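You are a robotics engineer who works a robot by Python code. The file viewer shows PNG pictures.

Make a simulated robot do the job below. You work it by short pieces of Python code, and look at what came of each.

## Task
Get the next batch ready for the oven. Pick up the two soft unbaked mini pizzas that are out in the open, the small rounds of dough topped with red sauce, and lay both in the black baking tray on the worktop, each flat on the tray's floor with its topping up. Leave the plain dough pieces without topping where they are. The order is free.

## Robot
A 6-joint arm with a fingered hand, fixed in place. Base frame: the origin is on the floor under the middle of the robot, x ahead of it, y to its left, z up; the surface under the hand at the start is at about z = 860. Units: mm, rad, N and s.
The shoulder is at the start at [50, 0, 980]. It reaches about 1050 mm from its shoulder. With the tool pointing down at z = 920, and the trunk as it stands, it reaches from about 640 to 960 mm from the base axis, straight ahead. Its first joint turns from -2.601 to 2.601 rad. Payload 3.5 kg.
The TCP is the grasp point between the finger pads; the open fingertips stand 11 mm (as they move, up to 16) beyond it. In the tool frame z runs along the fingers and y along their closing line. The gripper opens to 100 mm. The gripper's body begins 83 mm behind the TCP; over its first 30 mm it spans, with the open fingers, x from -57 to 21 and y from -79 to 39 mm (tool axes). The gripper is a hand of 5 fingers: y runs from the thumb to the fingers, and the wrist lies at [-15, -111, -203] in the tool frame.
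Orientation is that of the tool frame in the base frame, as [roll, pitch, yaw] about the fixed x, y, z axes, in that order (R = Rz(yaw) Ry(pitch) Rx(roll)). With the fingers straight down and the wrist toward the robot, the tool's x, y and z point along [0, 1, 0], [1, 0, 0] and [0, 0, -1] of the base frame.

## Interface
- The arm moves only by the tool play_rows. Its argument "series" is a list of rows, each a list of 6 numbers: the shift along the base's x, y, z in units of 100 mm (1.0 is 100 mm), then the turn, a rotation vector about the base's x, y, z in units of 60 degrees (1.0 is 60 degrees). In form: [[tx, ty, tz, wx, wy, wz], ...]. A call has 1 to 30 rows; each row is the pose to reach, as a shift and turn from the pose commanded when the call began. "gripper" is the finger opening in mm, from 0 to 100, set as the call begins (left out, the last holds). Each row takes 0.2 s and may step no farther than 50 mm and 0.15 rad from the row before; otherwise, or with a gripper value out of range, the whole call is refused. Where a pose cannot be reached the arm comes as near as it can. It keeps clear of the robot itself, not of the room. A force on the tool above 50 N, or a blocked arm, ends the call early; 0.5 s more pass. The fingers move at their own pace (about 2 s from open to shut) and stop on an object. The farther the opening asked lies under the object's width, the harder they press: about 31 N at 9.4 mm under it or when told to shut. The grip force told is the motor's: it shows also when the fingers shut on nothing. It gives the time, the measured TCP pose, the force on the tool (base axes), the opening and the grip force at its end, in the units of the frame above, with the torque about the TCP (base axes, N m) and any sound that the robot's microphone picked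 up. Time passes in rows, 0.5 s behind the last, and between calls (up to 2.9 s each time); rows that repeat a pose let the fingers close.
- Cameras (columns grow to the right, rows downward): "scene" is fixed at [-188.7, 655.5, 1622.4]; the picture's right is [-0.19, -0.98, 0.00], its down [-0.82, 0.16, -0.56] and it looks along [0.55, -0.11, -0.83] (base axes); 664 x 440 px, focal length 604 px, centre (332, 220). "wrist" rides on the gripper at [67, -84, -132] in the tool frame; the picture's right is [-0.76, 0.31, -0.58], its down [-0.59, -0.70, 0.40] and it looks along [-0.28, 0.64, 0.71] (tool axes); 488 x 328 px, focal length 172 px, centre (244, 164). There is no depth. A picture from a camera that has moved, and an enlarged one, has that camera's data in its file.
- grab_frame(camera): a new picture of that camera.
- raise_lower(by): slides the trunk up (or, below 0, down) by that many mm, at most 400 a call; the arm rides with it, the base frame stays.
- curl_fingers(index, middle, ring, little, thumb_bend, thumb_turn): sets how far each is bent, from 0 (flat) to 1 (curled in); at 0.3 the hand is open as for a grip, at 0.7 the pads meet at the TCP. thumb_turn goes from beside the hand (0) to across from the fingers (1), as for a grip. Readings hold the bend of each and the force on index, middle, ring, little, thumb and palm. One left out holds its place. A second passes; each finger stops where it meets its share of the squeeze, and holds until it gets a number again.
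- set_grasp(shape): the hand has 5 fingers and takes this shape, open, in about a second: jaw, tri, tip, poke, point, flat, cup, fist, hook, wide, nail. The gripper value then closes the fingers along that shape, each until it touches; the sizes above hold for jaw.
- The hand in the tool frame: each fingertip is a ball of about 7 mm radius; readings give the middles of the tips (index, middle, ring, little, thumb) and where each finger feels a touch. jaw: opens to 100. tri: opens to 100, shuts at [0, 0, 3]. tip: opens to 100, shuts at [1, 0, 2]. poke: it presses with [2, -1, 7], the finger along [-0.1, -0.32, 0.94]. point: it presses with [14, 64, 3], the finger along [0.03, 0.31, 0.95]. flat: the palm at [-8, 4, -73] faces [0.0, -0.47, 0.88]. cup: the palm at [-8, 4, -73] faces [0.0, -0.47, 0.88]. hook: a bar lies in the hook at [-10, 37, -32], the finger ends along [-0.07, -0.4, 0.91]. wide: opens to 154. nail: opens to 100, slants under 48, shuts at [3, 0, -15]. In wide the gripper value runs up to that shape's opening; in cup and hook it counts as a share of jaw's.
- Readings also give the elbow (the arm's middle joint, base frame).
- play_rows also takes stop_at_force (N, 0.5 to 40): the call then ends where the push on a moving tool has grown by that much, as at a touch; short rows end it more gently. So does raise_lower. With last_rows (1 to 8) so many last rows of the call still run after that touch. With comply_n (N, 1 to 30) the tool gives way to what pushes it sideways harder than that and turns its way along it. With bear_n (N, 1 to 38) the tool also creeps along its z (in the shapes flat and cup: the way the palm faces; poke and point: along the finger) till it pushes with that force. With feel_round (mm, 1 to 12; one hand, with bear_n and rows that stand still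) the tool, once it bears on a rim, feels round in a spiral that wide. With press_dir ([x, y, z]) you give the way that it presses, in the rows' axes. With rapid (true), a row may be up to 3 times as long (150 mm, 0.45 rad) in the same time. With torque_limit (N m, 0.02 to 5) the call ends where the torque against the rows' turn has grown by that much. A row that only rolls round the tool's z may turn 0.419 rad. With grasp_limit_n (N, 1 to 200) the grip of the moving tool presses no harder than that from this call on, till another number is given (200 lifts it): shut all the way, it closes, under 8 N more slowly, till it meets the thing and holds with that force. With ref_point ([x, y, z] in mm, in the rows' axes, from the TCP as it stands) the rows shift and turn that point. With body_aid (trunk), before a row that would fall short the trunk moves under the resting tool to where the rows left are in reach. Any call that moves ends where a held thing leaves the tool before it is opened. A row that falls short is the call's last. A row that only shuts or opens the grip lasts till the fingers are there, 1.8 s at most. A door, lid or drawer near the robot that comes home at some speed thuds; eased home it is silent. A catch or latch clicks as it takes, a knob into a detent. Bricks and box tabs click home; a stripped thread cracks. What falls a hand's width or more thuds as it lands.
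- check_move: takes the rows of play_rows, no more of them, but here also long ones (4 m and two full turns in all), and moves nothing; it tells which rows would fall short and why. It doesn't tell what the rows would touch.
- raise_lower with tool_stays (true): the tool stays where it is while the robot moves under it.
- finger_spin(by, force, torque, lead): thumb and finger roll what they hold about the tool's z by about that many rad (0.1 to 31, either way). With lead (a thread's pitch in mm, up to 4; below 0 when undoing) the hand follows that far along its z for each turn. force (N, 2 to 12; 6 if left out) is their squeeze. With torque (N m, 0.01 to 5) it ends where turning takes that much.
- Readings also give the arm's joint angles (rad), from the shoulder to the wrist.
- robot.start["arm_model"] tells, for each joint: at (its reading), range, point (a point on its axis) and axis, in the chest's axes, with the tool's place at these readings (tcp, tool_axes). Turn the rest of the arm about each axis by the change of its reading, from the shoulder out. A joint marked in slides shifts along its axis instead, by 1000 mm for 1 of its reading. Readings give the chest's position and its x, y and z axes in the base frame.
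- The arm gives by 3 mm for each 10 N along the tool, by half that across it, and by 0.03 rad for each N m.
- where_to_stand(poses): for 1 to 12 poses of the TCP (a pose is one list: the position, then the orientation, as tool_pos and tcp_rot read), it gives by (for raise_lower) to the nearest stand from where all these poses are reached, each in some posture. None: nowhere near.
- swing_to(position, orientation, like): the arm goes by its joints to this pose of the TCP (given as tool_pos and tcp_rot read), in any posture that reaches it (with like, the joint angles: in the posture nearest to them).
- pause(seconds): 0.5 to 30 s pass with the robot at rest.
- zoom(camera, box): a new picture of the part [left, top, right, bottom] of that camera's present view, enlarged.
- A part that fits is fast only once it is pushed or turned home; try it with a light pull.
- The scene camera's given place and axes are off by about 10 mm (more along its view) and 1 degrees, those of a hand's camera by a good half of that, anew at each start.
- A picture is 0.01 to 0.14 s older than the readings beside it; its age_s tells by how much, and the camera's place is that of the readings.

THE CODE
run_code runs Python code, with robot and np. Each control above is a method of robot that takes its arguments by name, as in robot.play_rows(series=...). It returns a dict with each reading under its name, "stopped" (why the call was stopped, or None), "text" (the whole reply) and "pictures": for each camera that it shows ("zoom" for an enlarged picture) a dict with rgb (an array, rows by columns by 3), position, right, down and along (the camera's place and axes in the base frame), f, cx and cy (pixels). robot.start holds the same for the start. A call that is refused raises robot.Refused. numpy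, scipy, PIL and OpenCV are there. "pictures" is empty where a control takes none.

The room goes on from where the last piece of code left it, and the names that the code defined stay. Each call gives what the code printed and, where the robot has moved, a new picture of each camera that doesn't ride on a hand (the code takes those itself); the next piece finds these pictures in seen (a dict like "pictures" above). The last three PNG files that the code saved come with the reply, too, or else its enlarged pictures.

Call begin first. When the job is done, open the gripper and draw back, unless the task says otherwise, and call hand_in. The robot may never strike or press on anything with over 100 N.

Request:
begin()

```text
The code runs in /workdir/runs/start0.
time: 0.0
tool_pos: [262.9, 561.0, 1049.8]
tcp_rot: [3.141, 0.001, 1.571]
wrist_force: [-0.1, 0.2, 0.4]
ft_torque: [0.01, 0.01, -0.03]
opening: 99.8
gripper_force: 0.1
shape: jaw
bend: [0.3, 0.3, 0.3, 0.3, 0.3, 0.98]
finger forces: [0.1, 0.1, 0.1, 0.1, 0.1, 0.0]
fingertips: [[5.9, 55.3, -0.6], [-11.1, 56.7, 4.2], [-28.0, 56.7, -0.4], [-43.3, 53.0, -21.0], [-0.1, -58.1, 3.1]]
joint angles: [-1.386, 2.03, 0.0, 0.138, -0.658, -1.827, 1.147]
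elbow: [135.8, 456.1, 1211.4]
trunk travel left (down, up): [-475.0, 235.0]
chest position: [-0.4, 1.4, 979.8]
chest axes: [[1.0, 0.0, 0.0003], [0.0, 1.0, -0.002], [-0.0003, 0.002, 1.0]]
at 0 s; pictures: scene
```

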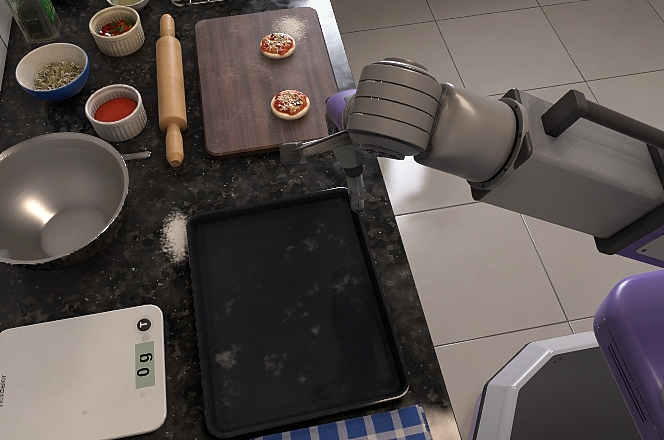

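```python
from PIL import Image
import json
print({k:v for k,v in robot.start.items() if k not in('pictures','text')})
for k,p in robot.start['pictures'].items():
    print(k,{a:b for a,b in p.items() if a!='rgb'})
w=robot.grab_frame(camera='wrist')
p=w['pictures']['wrist']
print({a:b for a,b in p.items() if a!='rgb'})
Image.fromarray(p['rgb']).resize((976,656),Image.LANCZOS).save('w.png')
z=robot.zoom(camera='scene',box=[180,0,380,170])
print({a:b for a,b in z['pictures']['zoom'].items() if a!='rgb'}, z['pictures']['zoom']['rgb'].shape)
Image.fromarray(z['pictures']['zoom']['rgb']).save('z.png')
Image.fromarray(robot.start['pictures']['scene']['rgb']).resize((1328,880),Image.LANCZOS).save('s.png')
```

```text
{'stopped': None, 'time': 0.0, 'tool_pos': [262.9, 561.0, 1049.8], 'tcp_rot': [3.141, 0.001, 1.571], 'wrist_force': [-0.1, 0.2, 0.4], 'ft_torque': [0.01, 0.01, -0.03], 'opening': 99.8, 'gripper_force': 0.1, 'shape': 'jaw', 'bend': [0.3, 0.3, 0.3, 0.3, 0.3, 0.98], 'finger forces': [0.1, 0.1, 0.1, 0.1, 0.1, 0.0], 'fingertips': [[5.9, 55.3, -0.6], [-11.1, 56.7, 4.2], [-28.0, 56.7, -0.4], [-43.3, 53.0, -21.0], [-0.1, -58.1, 3.1]], 'joint angles': [-1.386, 2.03, 0.0, 0.138, -0.658, -1.827, 1.147], 'elbow': [135.8, 456.1, 1211.4], 'trunk travel left (down, up)': [-475.0, 235.0], 'chest position': [-0.4, 1.4, 979.8], 'chest axes': [[1.0, 0.0, 0.0003], [0.0, 1.0, -0.002], [-0.0003, 0.002, 1.0]], 'arm_model': {'at': [-1.38544, 2.02982, 0.0, 0.13753, -0.65781, -1.82736, 1.14668], 'range': [[-2.56563, 2.56563], [0.66323, 2.40855], [0.0, 0.0], [0.0, 0.33161], [-2.86234, 2.86234], [-2.00713, 2.00713], [-3.00197, 3.00197]], 'point': [[50.2, -1.7, -129.7], [50.3, -2.0, 0.3], [109.8, 314.9, 160.4], [135.8, 453.7, 230.5], [135.8, 453.7, 230.5], [152.4, 541.7, 275.0], [191.5, 541.9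, 223.1]], 'axis': [[-0.0003, 0.002, -1.0], [0.9829, -0.1842, -0.0007], [0.0, 0.0, 0.0], [0.1653, 0.8803, 0.4448], [0.1653, 0.8803, 0.4448], [0.7281, -0.4131, 0.5471], [0.6016, 0.0024, -0.7988]], 'slides': [False, False, False, True, False, False, False], 'tcp': [263.5, 557.3, 72.0], 'tool_axes': [[-0.0001, 1.0, 0.0029], [1.0, 0.0001, -0.0003], [-0.0003, 0.0029, -1.0]]}}
scene {'position': array([-188.7,  655.5, 1622.4]), 'right': array([-0.1908, -0.9816,  0.    ]), 'down': array([-0.8161,  0.1586, -0.5557]), 'along': array([ 0.5455, -0.106 , -0.8314]), 'f': 604.4, 'cx': 332.0, 'cy': 220.0, 'age_s': 0.065}
wrist {'position': array([ 177.5,  628.9, 1182.1]), 'right': array([ 0.3071, -0.7557,  0.5785]), 'down': array([-0.7036, -0.5895, -0.3967]), 'along': array([ 0.6408, -0.2852, -0.7128]), 'f': 172.5, 'cx': 244.0, 'cy': 164.0, 'age_s': 0.04}
{'position': array([ 177.5,  628.9, 1182.1]), 'right': array([ 0.3071, -0.7557,  0.5785]), 'down': array([-0.7036, -0.5895, -0.3967]), 'along': array([ 0.6408, -0.2852, -0.7128]), 'f': 172.5, 'cx': 244.0, 'cy': 164.0, 'age_s': 0.04}
{'position': array([-188.7,  655.5, 1622.4]), 'right': array([-0.1908, -0.9816,  0.    ]), 'down': array([-0.8161,  0.1586, -0.5557]), 'along': array([ 0.5455, -0.106 , -0.8314]), 'f': 1564.4, 'cx': 466.6, 'cy': 569.4, 'age_s': 0.065} (440, 664, 3)
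at 0 s; pictures: w.png, z.png, s.png
```

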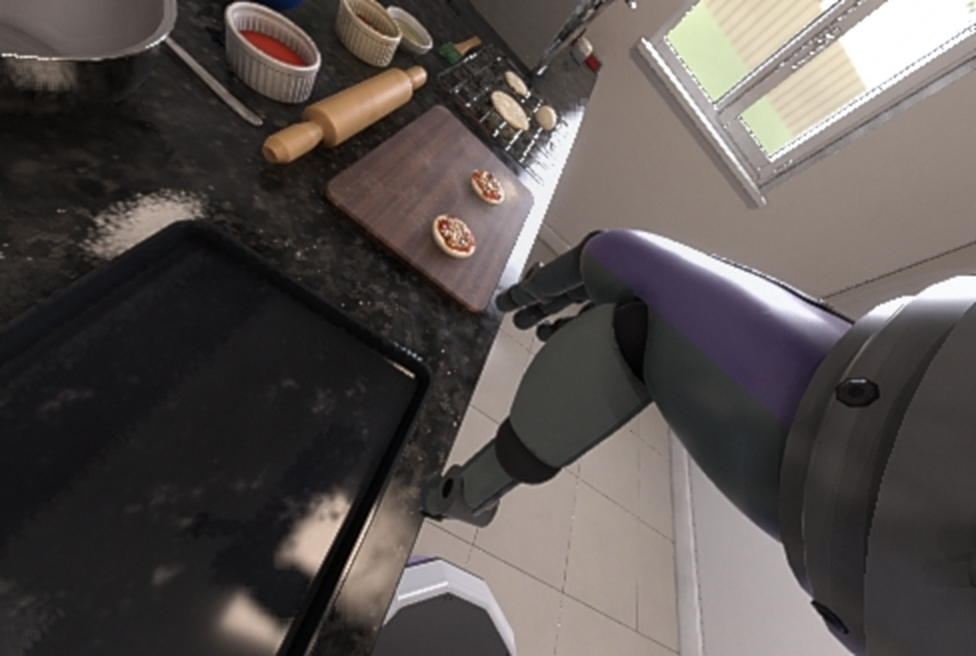

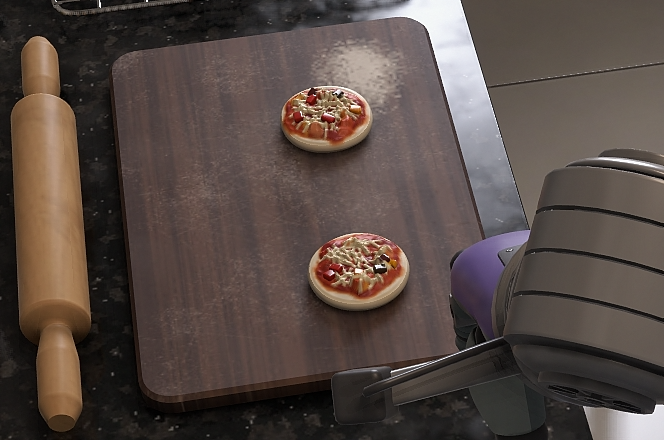

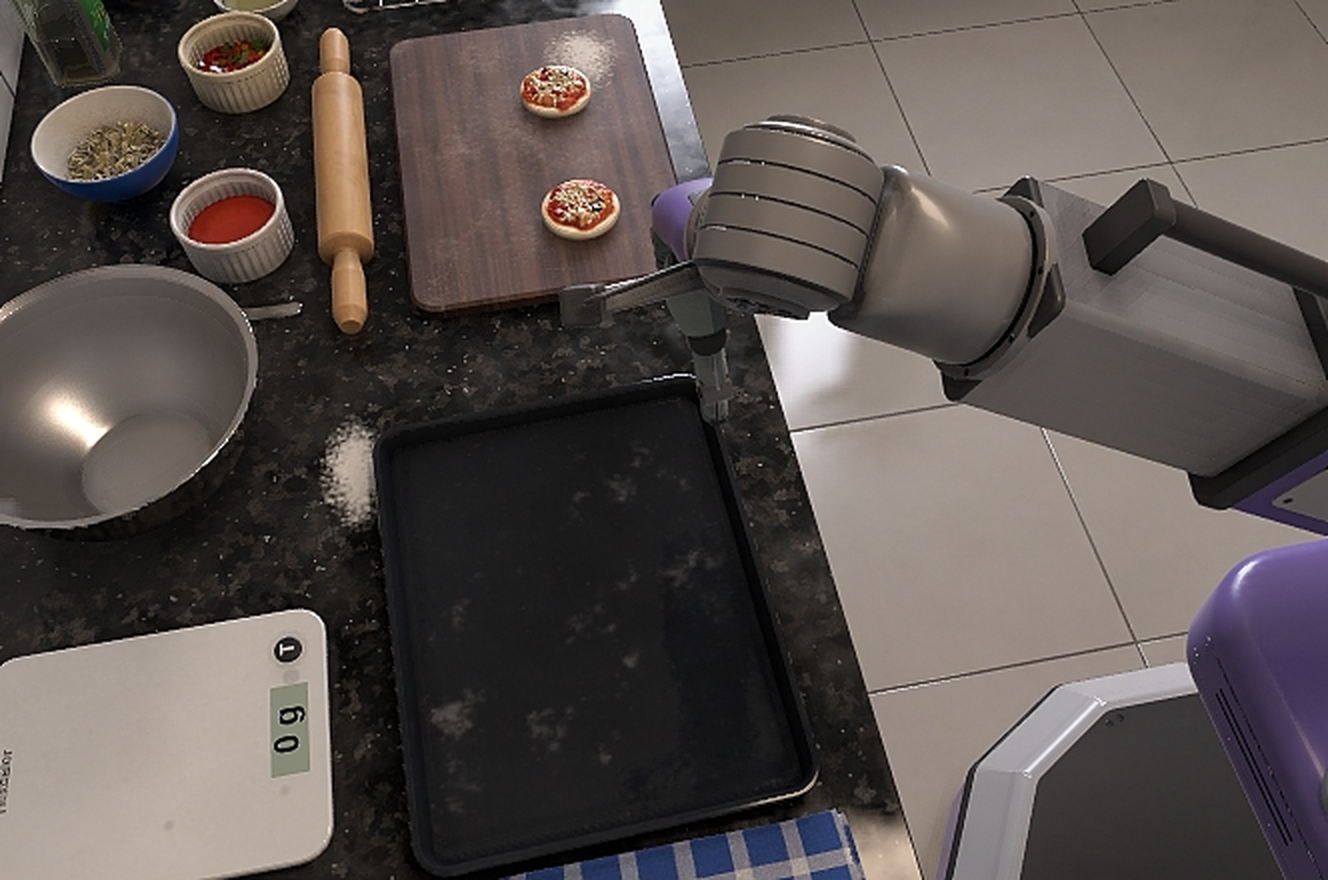

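```python
from scipy.spatial.transform import Rotation as Rot
def ray(p,u,v):
    d=np.array(p['along'])+np.array(p['right'])*(u-p['cx'])/p['f']+np.array(p['down'])*(v-p['cy'])/p['f']
    return np.array(p['position'],float),d/np.linalg.norm(d)
def onz(p,u,v,z):
    o,d=ray(p,u,v); return o+d*(z-o[2])/d[2]
def tri(obs):
    A=np.zeros((3,3));b=np.zeros(3)
    rs=[ray(*o) for o in obs]
    for o,d in rs:
        M=np.eye(3)-np.outer(d,d);A+=M;b+=M@o
    x=np.linalg.solve(A,b)
    return x.round(1),[round(float(np.linalg.norm(np.cross(x-o,d))),1) for o,d in rs]
def proj(p,X):
    d=np.array(X,float)-p['position']
    zz=d@p['along']
    return np.array([p['cx']+p['f']*(d@p['right'])/zz,p['cy']+p['f']*(d@p['down'])/zz])
S0=robot.start['pictures']['scene'];W0=w['pictures']['wrist'];Z0=z['pictures']['zoom']
print(tri([(Z0,358,268),(W0,227.5,117.5)]))
print(tri([(Z0,326,115),(W0,244,93)]))
print('tray corner',tri([(S0,190,217),(W0,97,111)]),tri([(S0,348,189),(W0,214,183)]))
for n,(u,v) in dict(t1=(188,217),t2=(350,187),t3=(411,394),t4=(208,440)).items():
    print(n,onz(S0,u,v,878).round())
for n,(u,v) in dict(b1=(112,55),b2=(423,15),b4=(145,402)).items():
    print(n,onz(Z0,u,v,878).round())
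for u,v in [(308,270),(409,270),(280,118),(372,118)]:
    print(onz(Z0,u,v,885).round(1))
for u,v in [(332,0),(365,125),(448,400)]:
    print('edge',onz(S0,u,v,860).round(1))
za=robot.zoom(camera='scene',box=[255,80,325,126])
Image.fromarray(za['pictures']['zoom']['rgb']).save('za.png')
zb=robot.zoom(camera='scene',box=[243,22,313,68])
Image.fromarray(zb['pictures']['zoom']['rgb']).save('zb.png')
zc=robot.zoom(camera='wrist',box=[190,10,310,90])
Image.fromarray(zc['pictures']['zoom']['rgb']).save('zc.png')
```

```text
(array([532.1, 595.8, 891.2]), [9.3, 9.3])
(array([703.9, 594.5, 872.8]), [10.4, 10.4])
tray corner (array([324.4, 762.8, 910.5]), [2.1, 2.1]) (array([453.7, 506. , 727.8]), [8.0, 8.0])
t1 [346. 770. 878.]
t2 [354. 522. 878.]
t3 [ 26. 514. 878.]
t4 [ 18. 766. 878.]
b1 [795. 729. 878.]
b2 [797. 497. 878.]
b4 [459. 732. 878.]
[544.6 618.  885. ]
[532.1 553.6 885. ]
[694.5 617.4 885. ]
[682.2 554.  885. ]
edge [832.3 457.1 860. ]
edge [491.  466.4 860. ]
edge [ 14.6 466.5 860. ]
at 0 s; pictures: za.png, zb.png, zc.png
```

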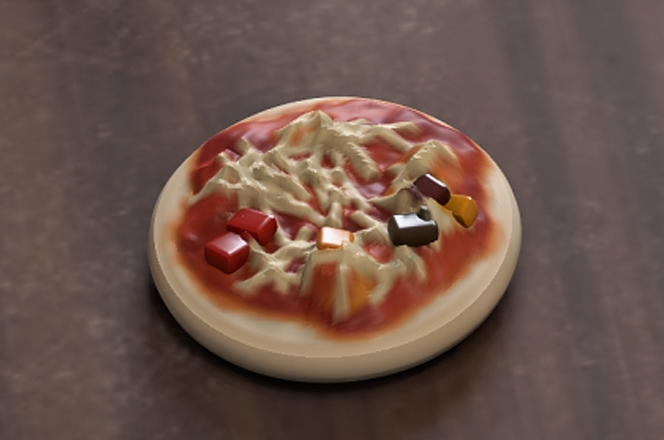

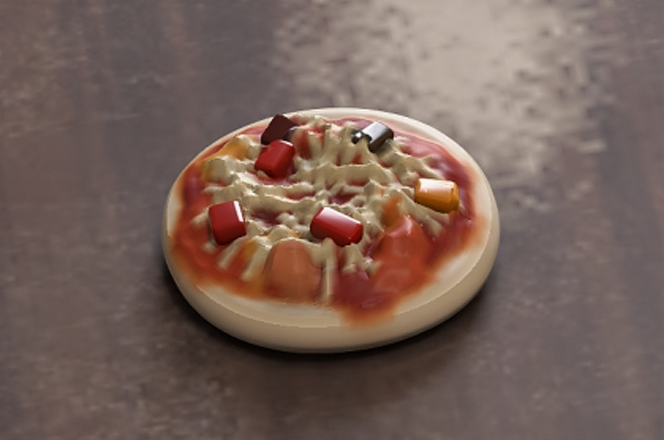

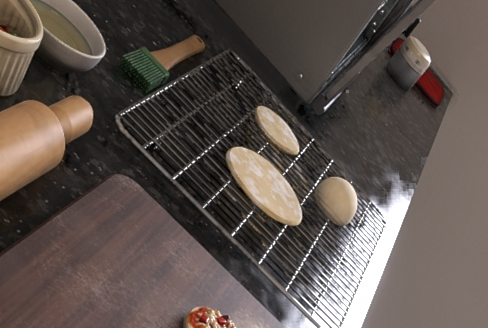

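```python
last=dict(robot.start)
def show(r,keys=('time','stopped','tool_pos','tcp_rot','wrist_force','ft_torque','opening','gripper_force','finger forces','fingertips')):
    print({k:r.get(k) for k in keys})
def play(series,**kw):
    global last
    last=robot.play_rows(series=[list(map(float,s)) for s in series],**kw); return last
def hold(n=3,**kw): return play([[0]*6]*n,**kw)
def Rnow(): return Rot.from_euler('xyz',last['tcp_rot'])
def rows_to(pos=None,R=None,step=25,astep=0.1):
    d=np.zeros(3) if pos is None else np.array(pos,float)-np.array(last['tool_pos'])
    rv=np.zeros(3) if R is None else (R*Rnow().inv()).as_rotvec()
    n=int(max(1,np.ceil(np.linalg.norm(d)/step),np.ceil(np.linalg.norm(rv)/astep)))
    return [list(d*(i/n)/100)+list(rv*(i/n)/(np.pi/3)) for i in range(1,n+1)]
def goto(pos=None,R=None,step=25,astep=0.1,**kw):
    rows=rows_to(pos,R,step,astep)
    assert len(rows)<=30,len(rows)
    return play(rows,**kw)
def Rdown(yaw_deg): # yaw_deg: heading of tool y in base
    return Rot.from_euler('xyz',[np.pi,0,np.pi/2+np.radians(yaw_deg)])
for sh in ['jaw','tri']:
    last=robot.set_grasp(shape=sh)
    for g in [100,85,75,65,55,45]:
        r=hold(3,gripper=g); print(sh,g,r['opening'],r['fingertips'],r['bend'])
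last=robot.set_grasp(shape='jaw')
for yaw in [0,30,45,60,90]:
    e=list(Rdown(yaw).as_euler('xyz'))
    print(yaw,robot.where_to_stand(poses=[[538,588,885]+e,[690,587,885]+e,[538,588,980]+e,[690,587,980]+e,[250,640,875]+e,[130,640,875]+e])['text'])
```

```text
jaw 100 99.8 [[5.9, 55.3, -0.6], [-11.1, 56.7, 4.2], [-28.0, 56.7, -0.4], [-43.3, 53.0, -21.0], [-0.1, -58.1, 3.1]] [0.3, 0.3, 0.3, 0.3, 0.3, 0.98]
jaw 85 85.1 [[6.1, 49.1, 0.9], [-10.4, 49.5, 4.7], [-27.0, 49.9, -0.1], [-42.9, 47.7, -18.3], [-0.2, -51.2, 3.3]] [0.36, 0.36, 0.36, 0.36, 0.36, 0.98]
jaw 75 75.0 [[6.2, 44.0, 2.7], [-11.2, 44.7, 4.2], [-26.9, 44.5, -0.7], [-42.9, 45.3, -17.3], [0.1, -46.4, 2.8]] [0.4, 0.4, 0.4, 0.41, 0.4, 0.99]
jaw 65 65.0 [[5.6, 39.1, 3.3], [-10.5, 38.5, 4.0], [-27.0, 40.0, -0.4], [-43.8, 41.4, -15.1], [0.6, -39.9, 2.7]] [0.44, 0.44, 0.44, 0.45, 0.44, 0.99]
jaw 55 54.5 [[6.5, 33.7, 3.1], [-10.4, 35.1, 3.3], [-27.3, 34.6, -1.0], [-42.8, 36.9, -13.4], [0.1, -34.6, 3.1]] [0.49, 0.48, 0.48, 0.49, 0.47, 1.0]
jaw 45 44.0 [[6.2, 28.6, 4.7], [-11.3, 29.1, 4.1], [-26.9, 29.7, 0.3], [-42.0, 30.1, -11.7], [0.0, -30.2, 3.0]] [0.52, 0.52, 0.52, 0.54, 0.52, 1.0]
tri 100 99.0 [[8.3, 55.0, 0.2], [-7.6, 56.9, 3.2], [-24.0, -17.0, -39.4], [-32.9, -15.6, -49.0], [-0.8, -58.1, 3.1]] [0.3, 0.3, 0.93, 0.96, 0.28, 0.98]
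tri 85 78.6 [[8.6, 48.9, 1.7], [-8.8, 50.9, 4.4], [-23.5, -17.4, -41.2], [-32.9, -15.6, -49.0], [0.9, -50.6, 4.3]] [0.38, 0.36, 0.93, 0.96, 0.36, 0.98]
tri 75 69.5 [[8.3, 40.5, 3.9], [-9.7, 41.0, 3.7], [-23.6, -16.6, -42.4], [-33.1, -17.0, -51.0], [-0.9, -38.6, 4.0]] [0.43, 0.43, 0.94, 0.97, 0.42, 0.99]
tri 65 66.6 [[8.8, 39.5, 3.4], [-9.4, 39.8, 4.0], [-23.2, -17.0, -39.7], [-32.8, -16.5, -48.7], [0.8, -40.6, 3.5]] [0.43, 0.44, 0.93, 0.96, 0.44, 0.99]
tri 55 57.5 [[9.5, 35.1, 3.5], [-8.5, 35.0, 4.0], [-23.2, -17.0, -39.7], [-32.8, -16.5, -48.7], [-0.3, -36.1, 3.1]] [0.47, 0.48, 0.93, 0.96, 0.47, 1.0]
tri 45 46.2 [[7.6, 29.5, 4.1], [-8.5, 29.3, 4.0], [-23.6, -17.1, -41.6], [-32.8, -16.5, -48.7], [0.1, -30.0, 2.6]] [0.51, 0.52, 0.94, 0.96, 0.51, 1.0]
0 by: None
30 by: 100.0
45 by: 100.0
60 by: 200.0
90 by: None
at 20 s; pictures: scene
```

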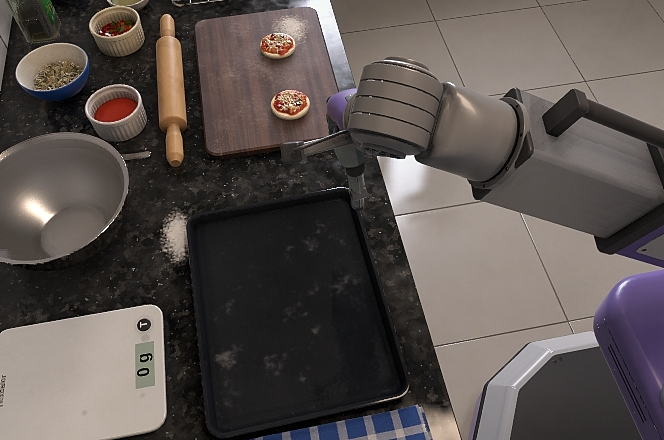

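```python
last=hold(3,gripper=100)
P={'p1':[538,588,885],'p2':[690,587,885],'p1h':[538,588,980],'p2h':[690,587,980],'ta':[270,640,875],'tb':[140,640,875],'tah':[270,640,980],'tbh':[140,640,980]}
for yaw in [0,15,30,45,60]:
    e=list(Rdown(yaw).as_euler('xyz'))
    print(yaw,{k:robot.where_to_stand(poses=[v+e])['text'] for k,v in P.items()})
def chk(pos,R):
    d=np.array(pos,float)-np.array(last['tool_pos']); rv=(R*Rnow().inv()).as_rotvec()
    return robot.check_move(series=[list(map(float,list(d/100)+list(rv/(np.pi/3))))])['text']
for k,v in P.items(): print(k,chk(v,Rdown(30)))
```

```text
0 {'p1': 'by: 100.0', 'p2': 'by: None', 'p1h': 'by: 200.0', 'p2h': 'by: None', 'ta': 'by: 0.0', 'tb': 'by: 0.0', 'tah': 'by: 100.0', 'tbh': 'by: 0.0'}
15 {'p1': 'by: 100.0', 'p2': 'by: 100.0', 'p1h': 'by: 200.0', 'p2h': 'by: 200.0', 'ta': 'by: 0.0', 'tb': 'by: 0.0', 'tah': 'by: 0.0', 'tbh': 'by: 0.0'}
30 {'p1': 'by: 100.0', 'p2': 'by: 100.0', 'p1h': 'by: 200.0', 'p2h': 'by: 200.0', 'ta': 'by: 0.0', 'tb': 'by: 0.0', 'tah': 'by: 0.0', 'tbh': 'by: 0.0'}
45 {'p1': 'by: 100.0', 'p2': 'by: 100.0', 'p1h': 'by: 200.0', 'p2h': 'by: 200.0', 'ta': 'by: 0.0', 'tb': 'by: 0.0', 'tah': 'by: 0.0', 'tbh': 'by: 0.0'}
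60 {'p1': 'by: 100.0', 'p2': 'by: 100.0', 'p1h': 'by: 200.0', 'p2h': 'by: 200.0', 'ta': 'by: 0.0', 'tb': 'by: 0.0', 'tah': 'by: 0.0', 'tbh': 'by: 0.0'}
p1 every row is in reach
fingertips at the last pose, as now bent (base frame): [[584.0, 621.0, 885.0], [593.0, 607.0, 881.0], [602.0, 592.0, 885.0], [607.0, 577.0, 906.0], [488.0, 559.0, 882.0]]
p2 every row is in reach
fingertips at the last pose, as now bent (base frame): [[736.0, 620.0, 885.0], [745.0, 606.0, 881.0], [754.0, 591.0, 885.0], [759.0, 576.0, 906.0], [640.0, 558.0, 882.0]]
p1h every row is in reach
fingertips at the last pose, as now bent (base frame): [[584.0, 621.0, 980.0], [593.0, 607.0, 976.0], [602.0, 592.0, 980.0], [607.0, 577.0, 1001.0], [488.0, 559.0, 977.0]]
p2h every row is in reach
fingertips at the last pose, as now bent (base frame): [[736.0, 620.0, 980.0], [745.0, 606.0, 976.0], [754.0, 591.0, 980.0], [759.0, 576.0, 1001.0], [640.0, 558.0, 977.0]]
ta every row is in reach
fingertips at the last pose, as now bent (base frame): [[316.0, 673.0, 875.0], [325.0, 659.0, 871.0], [334.0, 644.0, 875.0], [339.0, 629.0, 896.0], [220.0, 611.0, 872.0]]
tb every row is in reach
fingertips at the last pose, as now bent (base frame): [[186.0, 673.0, 875.0], [195.0, 659.0, 871.0], [204.0, 644.0, 875.0], [209.0, 629.0, 896.0], [90.0, 611.0, 872.0]]
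tah every row is in reach
fingertips at the last pose, as now bent (base frame): [[316.0, 673.0, 980.0], [325.0, 659.0, 976.0], [334.0, 644.0, 980.0], [339.0, 629.0, 1001.0], [220.0, 611.0, 977.0]]
tbh every row is in reach
fingertips at the last pose, as now bent (base frame): [[186.0, 673.0, 980.0], [195.0, 659.0, 976.0], [204.0, 644.0, 980.0], [209.0, 629.0, 1001.0], [90.0, 611.0, 977.0]]
at 21 s; pictures: scene
```

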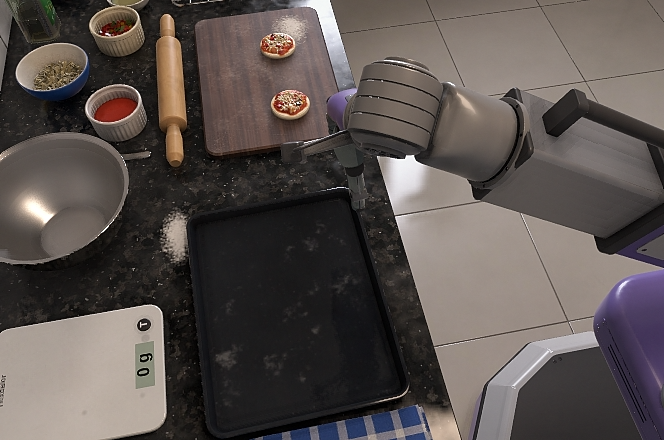

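```python
last=robot.raise_lower(by=150,tool_stays=True); show(last); print(last['joint angles'])
def wshot(name=None,scale=2):
    p=robot.grab_frame(camera='wrist')['pictures']['wrist']
    if name: Image.fromarray(p['rgb']).resize((488*scale,328*scale),Image.LANCZOS).save(name)
    return p
def zoom(cam,box,name=None):
    p=robot.zoom(camera=cam,box=[int(round(b)) for b in box])['pictures']['zoom']
    if name: Image.fromarray(p['rgb']).save(name)
    return p
print(chk([450,570,1000],Rdown(30)))
goto([450,570,1000],Rdown(30)); hold(2); show(last); print(last['joint angles'])
W1=wshot('w1.png')
```

```text
{'time': 23.3, 'stopped': None, 'tool_pos': [262.9, 560.8, 1049.5], 'tcp_rot': [3.141, 0.001, 1.571], 'wrist_force': [0.4, -0.3, 0.0], 'ft_torque': [0.01, 0.02, 0.01], 'opening': 99.9, 'gripper_force': 0.1, 'finger forces': [0.1, 0.0, 0.0, 0.1, 0.1, 0.0], 'fingertips': [[5.3, 56.0, 0.5], [-11.0, 57.0, 4.1], [-28.1, 57.6, 0.0], [-43.8, 53.5, -21.0], [-0.3, -58.7, 2.7]]}
[-1.386, 1.794, 0.0, 0.087, -0.635, -1.641, 1.29]
every row is in reach
fingertips at the last pose, as now bent (base frame): [[496.0, 603.0, 1001.0], [505.0, 589.0, 997.0], [515.0, 574.0, 1001.0], [519.0, 559.0, 1022.0], [400.0, 541.0, 998.0]]
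{'time': 26.5, 'stopped': None, 'tool_pos': [449.0, 570.6, 1000.4], 'tcp_rot': [3.14, 0.002, 2.092], 'wrist_force': [0.2, 0.6, -0.1], 'ft_torque': [0.0, 0.01, 0.02], 'opening': 99.9, 'gripper_force': 0.1, 'finger forces': [0.0, 0.0, 0.1, 0.1, 0.0, 0.0], 'fingertips': [[5.3, 56.0, 0.5], [-11.0, 57.0, 4.1], [-28.1, 57.6, 0.0], [-43.8, 53.5, -21.0], [-0.3, -58.7, 2.7]]}
[-1.016, 1.702, 0.0, 0.113, -0.319, -1.133, 0.543]
at 27 s; pictures: scene, w1.png
```

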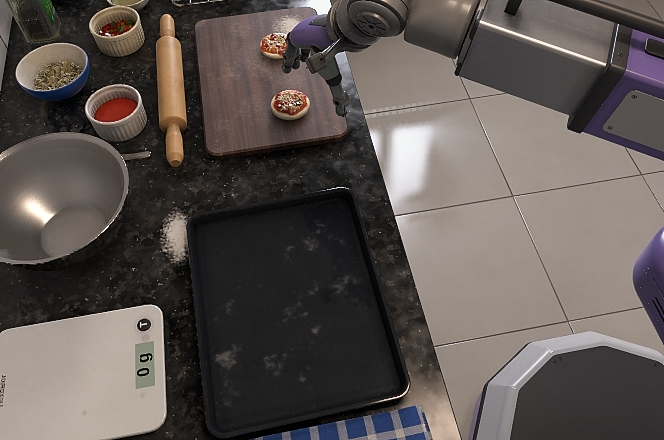

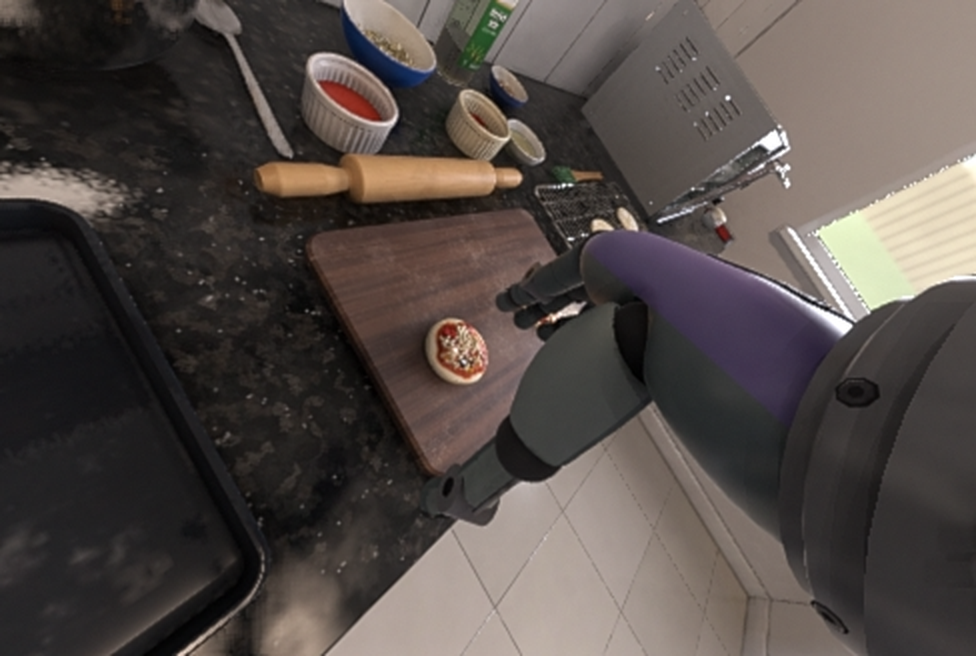

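```python
def zat(cam,X,half,name=None,p=None):
    if p is None: p=robot.grab_frame(camera=cam)['pictures'][cam]
    u,v=proj(p,X)
    H,Wd=p['rgb'].shape[:2]
    hw=half*Wd/H
    l=min(max(u-hw,0),Wd-2*hw);t=min(max(v-half,0),H-2*half)
    return zoom(cam,[l,t,l+2*hw,t+2*half],name)
p1=np.array([535,590,885.]);p2=np.array([690,588,885.])
V=[]
V.append(zat('wrist',p1,36))
for pos in ([535,588,990],[535,588,935],[440,540,935]):
    goto(pos,Rdown(30)); hold(2); print(last['tool_pos'],last['wrist_force'])
    V.append(zat('wrist',p1,45))
    if pos[2]==935 and pos[0]==535: W2=wshot('w2.png')
im=np.vstack([np.hstack([V[0]['rgb'],V[1]['rgb']]),np.hstack([V[2]['rgb'],V[3]['rgb']])])
Image.fromarray(im).save('v.png'); print(im.shape)
```

```text
[535.8, 589.7, 990.5] [-1.4, 0.2, -0.2]
[535.8, 585.4, 933.8] [0.0, 0.4, -0.3]
[440.6, 541.1, 936.1] [0.7, -0.1, -0.1]
(656, 976, 3)
at 32 s; pictures: scene, w2.png, v.png
```

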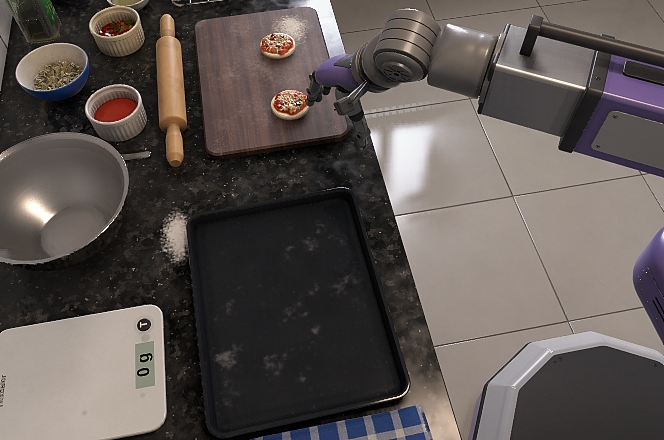

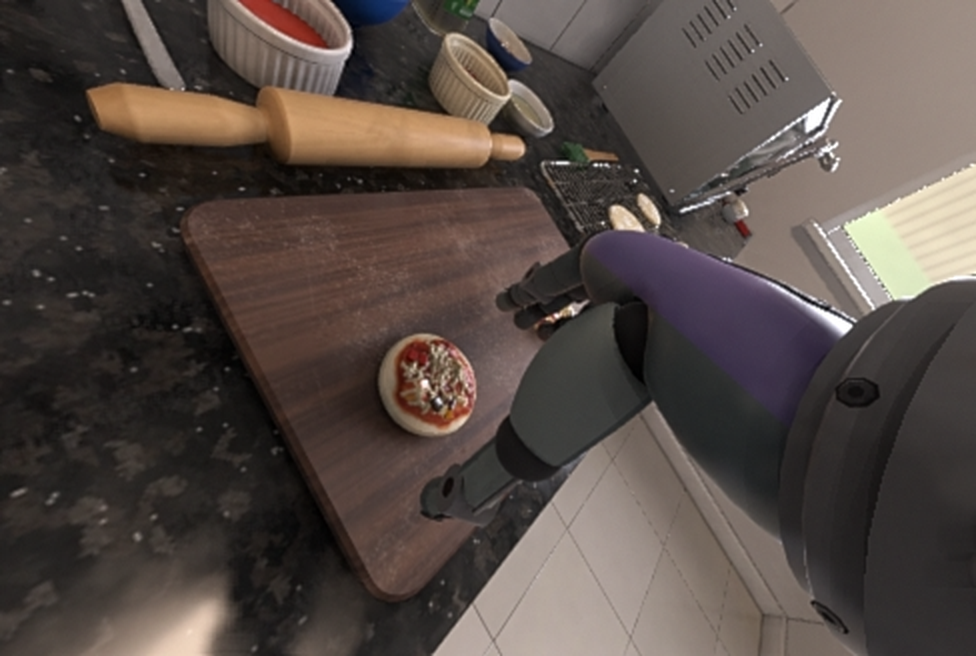

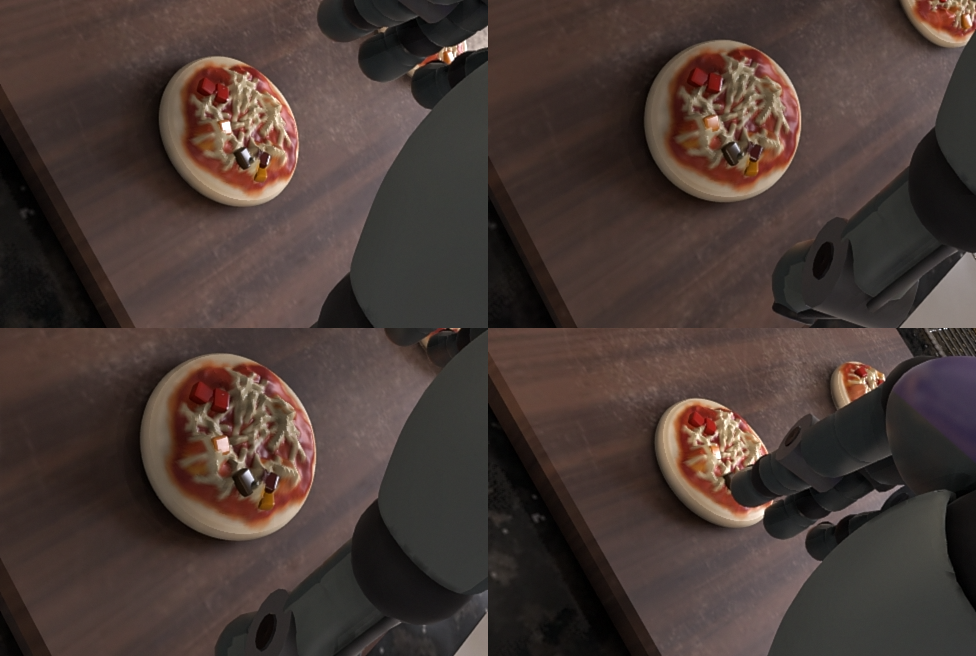

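```python
print(tri([(V[0],207,85),(V[1],210,76),(V[2],201,64),(V[3],209,91)]))
print(tri([(V[0],226,128),(V[1],223,123),(V[2],221,116),(V[3],228,127)]))
print(tri([(V[0],229,131.5),(V[1],235,121),(V[2],228.5,119)]))
for zz in (875,880,885):
    print(zz,[onz(p,u,v,zz).round(1) for p,u,v in [(V[0],229,131.5),(V[1],235,121),(V[2],228.5,119)]])
import cv2
def tips_world(r=None):
    r=r or last
    return np.array(r['tool_pos'])+Rot.from_euler('xyz',r['tcp_rot']).apply(np.array(r['fingertips']))
Zt=zoom('wrist',[160,130,360,264])
def draw_tips(p,name,extra=()):
    im=cv2.resize(p['rgb'],None,fx=2,fy=2,interpolation=cv2.INTER_CUBIC)
    for T in tips_world():
        u,v=proj(p,T); rr=7*p['f']/((T-p['position'])@p['along'])
        cv2.circle(im,(int(2*u),int(2*v)),int(2*rr),(0,255,0),1)
    for X in extra:
        u,v=proj(p,X); cv2.circle(im,(int(2*u),int(2*v)),2,(0,255,255),-1)
    Image.fromarray(im).save(name)
draw_tips(Zt,'t.png')
```

```text
(array([540.6, 626. , 883.3]), [0.8, 0.5, 0.1, 0.5])
(array([535. , 606.9, 887.1]), [1.0, 0.6, 0.5, 0.4])
(array([546.3, 605.6, 872.2]), [0.4, 0.3, 0.2])
875 [array([544.4, 605.1, 875. ]), array([545.1, 605.9, 875. ]), array([544.4, 605.6, 875. ])]
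880 [array([540.5, 604.7, 880. ]), array([542.8, 605.9, 880. ]), array([541.4, 605.5, 880. ])]
885 [array([536.6, 604.3, 885. ]), array([540.5, 605.8, 885. ]), array([538.4, 605.4, 885. ])]
at 32 s; pictures: t.png
```

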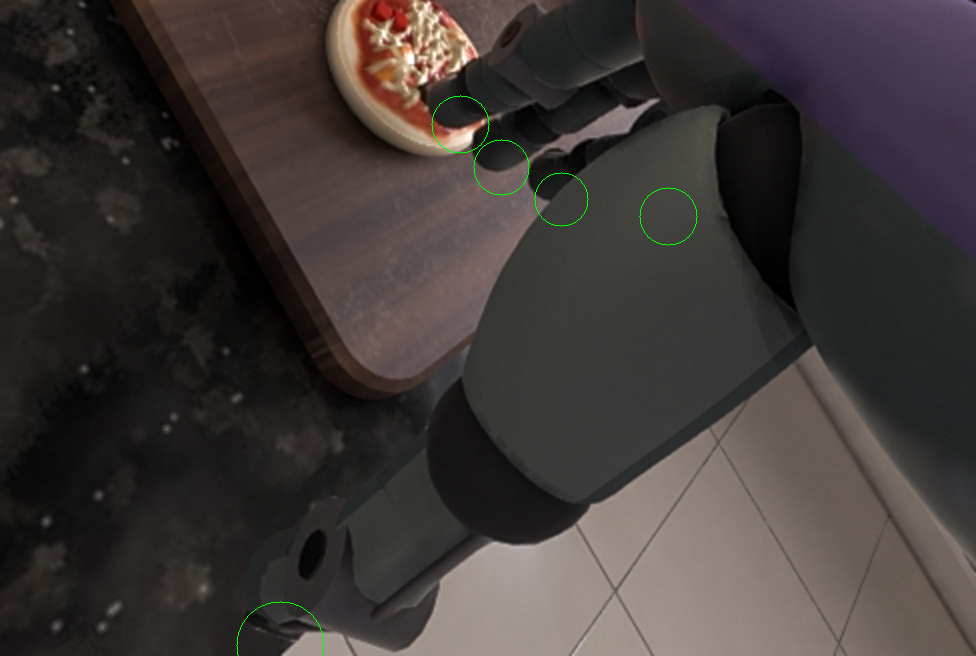

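```python
p1=np.array([542,601,880.])
TP=[([449.0,570.6,1000.4],),]
views=[]
def cap(X,half=45):
    p=zat('wrist',X,half); views.append((p,dict(last))); return p
goto([480,560,980],Rdown(30))
for pos,R in (([535,590,960],Rdown(85)),([535,590,960],Rdown(-15)),([535,600,960],Rdown(30)*Rot.from_euler('y',-20,degrees=True)),([545,600,960],Rdown(30)*Rot.from_euler('x',15,degrees=True))):
    t=chk(pos,R); print(t.split('\n')[0])
    if 'every row' in t:
        goto(pos,R); hold(2); print(last['tool_pos'],last['tcp_rot'],last['wrist_force'],last['stopped'])
        cap(p1,42)
ims=[v[0]['rgb'] for v in views]
while len(ims)<4: ims.append(ims[0]*0)
Image.fromarray(np.vstack([np.hstack(ims[:2]),np.hstack(ims[2:4])])).save('v.png')
goto([535,595,960],Rdown(30)); hold(2)
```

```text
every row is in reach
[534.8, 591.5, 960.1] [3.141, -0.007, 3.057] [-0.5, -0.2, -0.6] None
every row is in reach
[535.7, 589.9, 958.7] [-3.14, 0.001, 1.303] [0.0, 0.3, 0.1] None
every row is in reach
[533.9, 601.2, 961.6] [-3.14, 0.355, 2.097] [-0.6, 0.2, -0.1] None
every row is in reach
[544.8, 598.5, 959.5] [-2.887, -0.005, 2.095] [0.0, -0.3, 0.2] None
at 47 s; pictures: scene, v.png
```

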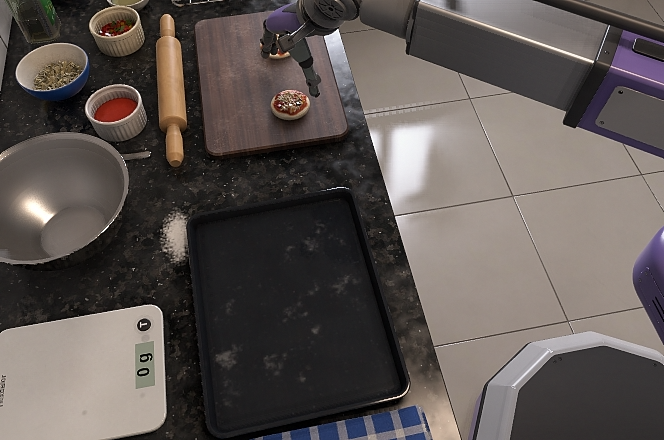

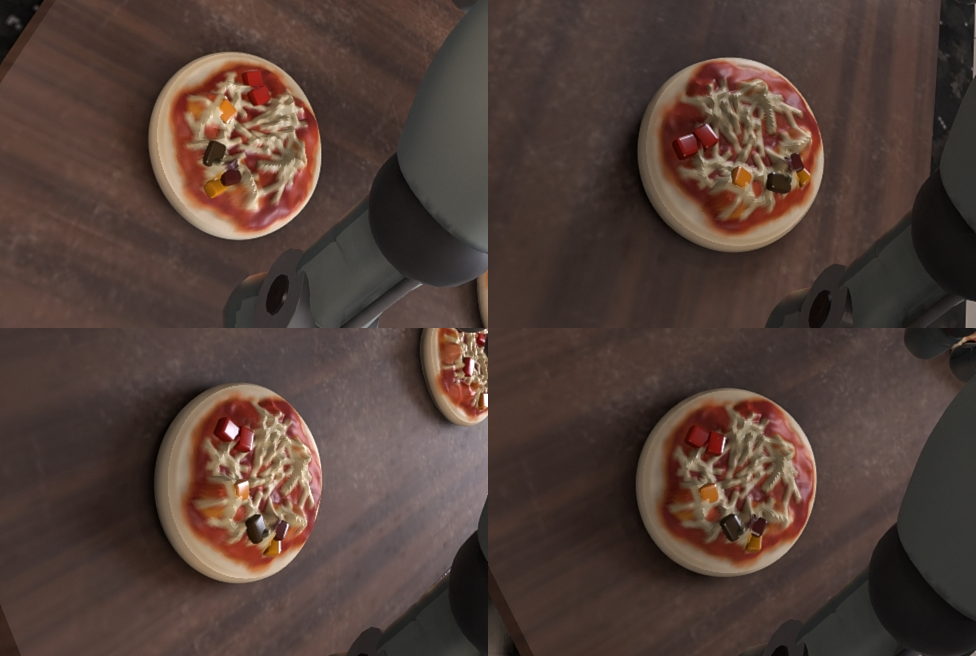

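```python
from scipy.optimize import least_squares
U=[v[0] for v in views]
obs={'red':[(V[0],207,85),(V[1],210,76),(V[2],201,64),(V[3],209,91),(U[0],252,78),(U[1],197,146),(U[2],227,102),(U[3],209,108)],
'or':[(V[0],226,128),(V[1],223,123),(V[2],221,116),(V[3],228,127),(U[0],226,111),(U[1],253,176),(U[2],242,162),(U[3],221,164)],
'ol':[(V[0],243,157),(V[1],244,153),(V[2],245,154),(U[0],214,153),(U[1],291,182),(U[2],256,200),(U[3],243,199)],
'c':[(V[0],229,131.5),(V[1],235,121),(V[2],228.5,119),(U[0],235.5,146),(U[1],243.5,154.5),(U[2],238.5,154.5),(U[3],238.5,154.5)]}
def fix(p,c):
    B=np.array([p['right'],p['down'],p['along']],float).T
    q=dict(p); q['position']=np.array(p['position'])+B@c[:3]
    B2=B@Rot.from_rotvec(c[3:6]).as_matrix()
    q['right'],q['down'],q['along']=B2.T
    return q
# fingertips seen in Zt (tool pose at that time)
Rt=Rot.from_euler('xyz',Rdown(30).as_euler('xyz'))
Bz=np.array([Zt['right'],Zt['down'],Zt['along']]).T
B0=np.array([W0['right'],W0['down'],W0['along']]).T
R0=Rot.from_euler('xyz',robot.start['tcp_rot'])
Bt=R0.inv().as_matrix()@B0; ct=R0.inv().apply(W0['position']-np.array(robot.start['tool_pos']))
Zt_tool=dict(Zt); Zt_tool['position']=ct; Zt_tool['right'],Zt_tool['down'],Zt_tool['along']=Bt.T
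ft=[([5.7,55.7,0],453/2,98/2),([-11,57,4.1],497/2,142/2),([-28,57.3,0],555/2,175/2)]
def res(x,wt=0.5):
    c=x[:6];out=[]
    for i,(k,o) in enumerate(obs.items()):
        X=x[6+3*i:9+3*i]
        for p,u,v in o:
            q=fix(p,c); dist=np.linalg.norm(X-q['position'])
            out+=list((proj(q,X)-[u,v])*dist/p['f']/0.7)
    for X,u,v in ft:
        q=fix(Zt_tool,c); out+=list(wt*(proj(q,X)-[u,v])*200/q['f'])
    out+=list(c[:3]/6)+list(c[3:]/0.011)
    return np.array(out)
x0=np.r_[np.zeros(6),np.tile([540,600,885.],4)]
for wt in (0,1):
    s=least_squares(res,x0,args=(wt,)); print(s.x[:6].round(3),s.x[6:].reshape(-1,3).round(1),np.std(s.fun).round(2), s.fun[-12:-6].round(1))
CAL=s.x[:6]
```

```text
[ 2.3150e+00  4.9120e+00 -1.0591e+01  1.0000e-03  2.0000e-03  1.0000e-03] [[533.2 619.4 891.2]
 [527.4 600.7 895.4]
 [529.6 586.8 893.3]
 [539.9 599.2 878.5]] 0.66 [ 0.  0. -0.  0. -0.  0.]
[ 1.707e+00  6.495e+00 -8.947e+00  4.000e-03  2.000e-03  5.000e-03] [[533.2 619.  890.3]
 [527.4 600.4 894.5]
 [529.5 586.6 892.5]
 [539.7 599.  877.9]] 0.74 [ 0.7  1.4 -0.4  1.1 -0.6  0.6]
at 47 s; pictures: none, as the robot has not moved
```

```python
p1=np.array([539.8,599,879.])
for p,wd in ((U[0],188),(U[1],195),(U[3],189),(V[2],188)):
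    q=fix(p,CAL); print('diam',wd*((p1-q['position'])@q['along'])/q['f'])
last=robot.set_grasp(shape='tri')
hold(6,gripper=88)
goto([p1[0],p1[1],915],Rdown(30),step=12); hold(3); show(last)
goto([p1[0],p1[1],912],Rdown(30),step=12); hold(3); show(last)
Zt=zoom('wrist',[130,120,340,261])
ring=[p1+[32.5*np.cos(a),32.5*np.sin(a),0] for a in np.linspace(0,2*np.pi,36)]
draw_tips(fix(Zt,CAL),'t.png',ring)
zs=zoom('scene',[230,40,360,127],'zs.png')
```

```text
diam 66.73812333755447
diam 66.94382401615677
diam 67.89337185143495
diam 65.5756738075918
{'time': 51.8, 'stopped': None, 'tool_pos': [539.3, 599.2, 915.3], 'tcp_rot': [3.136, 0.003, 2.096], 'wrist_force': [1.0, -0.3, 0.2], 'ft_torque': [-0.04, 0.0, 0.0], 'opening': 87.1, 'gripper_force': 0.0, 'finger forces': [0.1, 0.0, 0.0, 0.0, 0.0, 0.0], 'fingertips': [[8.5, 50.4, 2.1], [-8.6, 50.9, 4.6], [-23.4, -15.7, -39.3], [-33.5, -16.6, -48.6], [0.0, -51.9, 3.5]]}
{'time': 53.0, 'stopped': None, 'tool_pos': [539.2, 598.5, 910.9], 'tcp_rot': [-3.138, -0.003, 2.087], 'wrist_force': [-0.4, 0.7, -0.1], 'ft_torque': [-0.02, 0.02, 0.01], 'opening': 87.1, 'gripper_force': 0.0, 'finger forces': [0.0, 0.0, 0.0, 0.0, 0.0, 0.0], 'fingertips': [[8.5, 50.4, 2.1], [-8.6, 50.9, 4.6], [-23.4, -15.7, -39.3], [-33.5, -16.6, -48.6], [0.0, -51.9, 3.5]]}
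at 53 s; pictures: scene, t.png, zs.png
```

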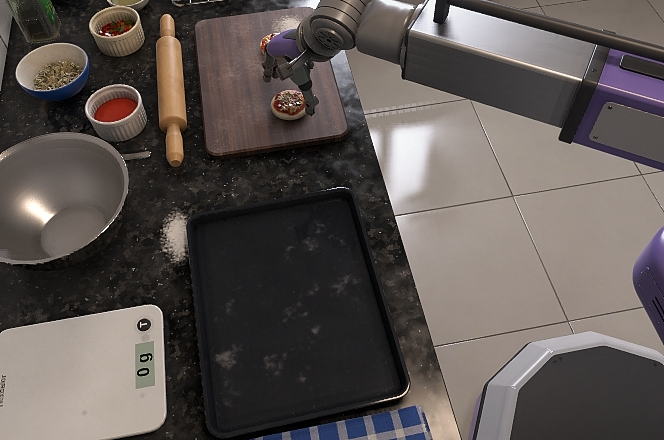

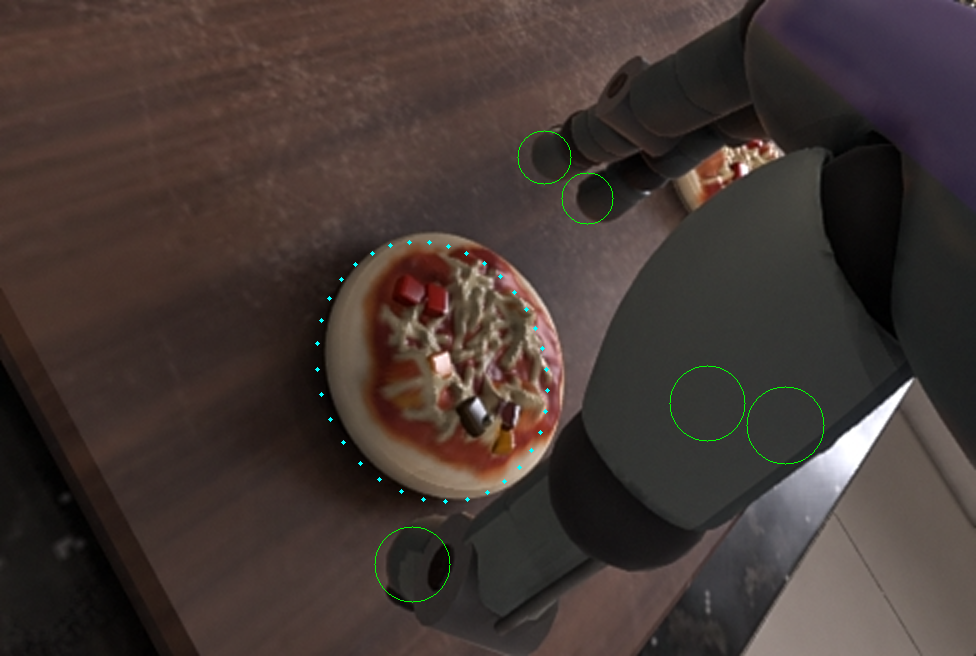

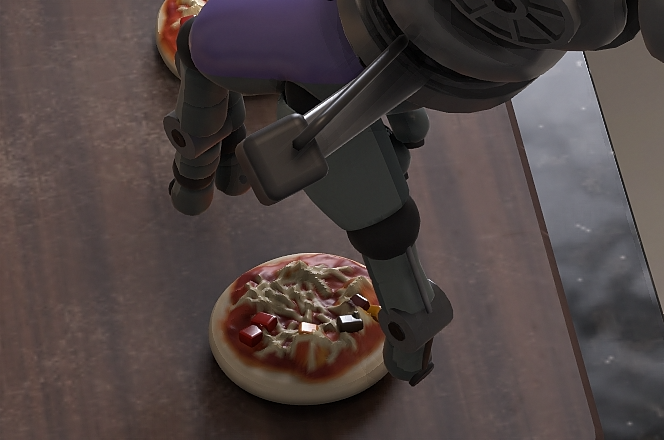

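```python
r=goto([540.3,599,880],Rdown(30),step=2,stop_at_force=2.0); show(r); print(r['text'])
Zt=zoom('wrist',[130,120,340,261])
draw_tips(fix(Zt,CAL),'t.png',[x+[0,0,3] for x in ring])
zs=zoom('scene',[230,50,360,137],'zs.png')
print(tips_world().round(1))
```

```text
{'time': 56.6, 'stopped': "stopped in row 15: the force on the tool changed by as much as was asked; the commanded pose now lies on the row's line, as far along as the tool got", 'tool_pos': [540.6, 599.7, 887.0], 'tcp_rot': [-3.136, -0.004, 2.096], 'wrist_force': [-0.2, 0.8, 1.4], 'ft_torque': [-0.03, 0.04, -0.03], 'opening': 87.1, 'gripper_force': 0.1, 'finger forces': [0.0, 0.0, 0.0, 0.0, 0.8, 0.0], 'fingertips': [[8.5, 50.4, 2.1], [-8.6, 50.9, 4.6], [-23.4, -15.7, -39.3], [-33.5, -16.6, -48.6], [0.0, -51.9, 3.5]]}
time: 56.6
tool_pos: [540.6, 599.7, 887.0]
tcp_rot: [-3.136, -0.004, 2.096]
wrist_force: [-0.2, 0.8, 1.4]
ft_torque: [-0.03, 0.04, -0.03]
opening: 87.1
gripper_force: 0.1
shape: tri
bend: [0.35, 0.35, 0.93, 0.96, 0.35, 0.98]
finger forces: [0.0, 0.0, 0.0, 0.0, 0.8, 0.0]
fingertips: [[8.5, 50.4, 2.1], [-8.6, 50.9, 4.6], [-23.4, -15.7, -39.3], [-33.5, -16.6, -48.6], [0.0, -51.9, 3.5]]
touch: [-, -, -, -, [3.8, -56.4, 10.5]]
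joint angles: [-0.92, 1.517, 0.0, 0.185, -0.286, -0.932, 0.499]
elbow: [391.3, 448.3, 1097.5]
joints allow a turn about the tool's z of: [1.571, -2.094]
trunk travel left (down, up): [-623.0, 87.0]
chest position: [0.3, 2.7, 1127.6]
chest axes: [[1.0, 0.0, -0.0004], [0.0, 1.0, -0.002], [0.0004, 0.002, 1.0]]
stopped in row 15: the force on the tool changed by as much as was asked; the commanded pose now lies on the row's line, as far along as the tool got
[[579.9 632.3 884.7]
 [588.9 617.8 882.1]
 [539.  571.6 926.3]
 [543.4 562.4 935.6]
 [495.7 573.7 883.8]]
at 57 s; pictures: scene, t.png, zs.png
```

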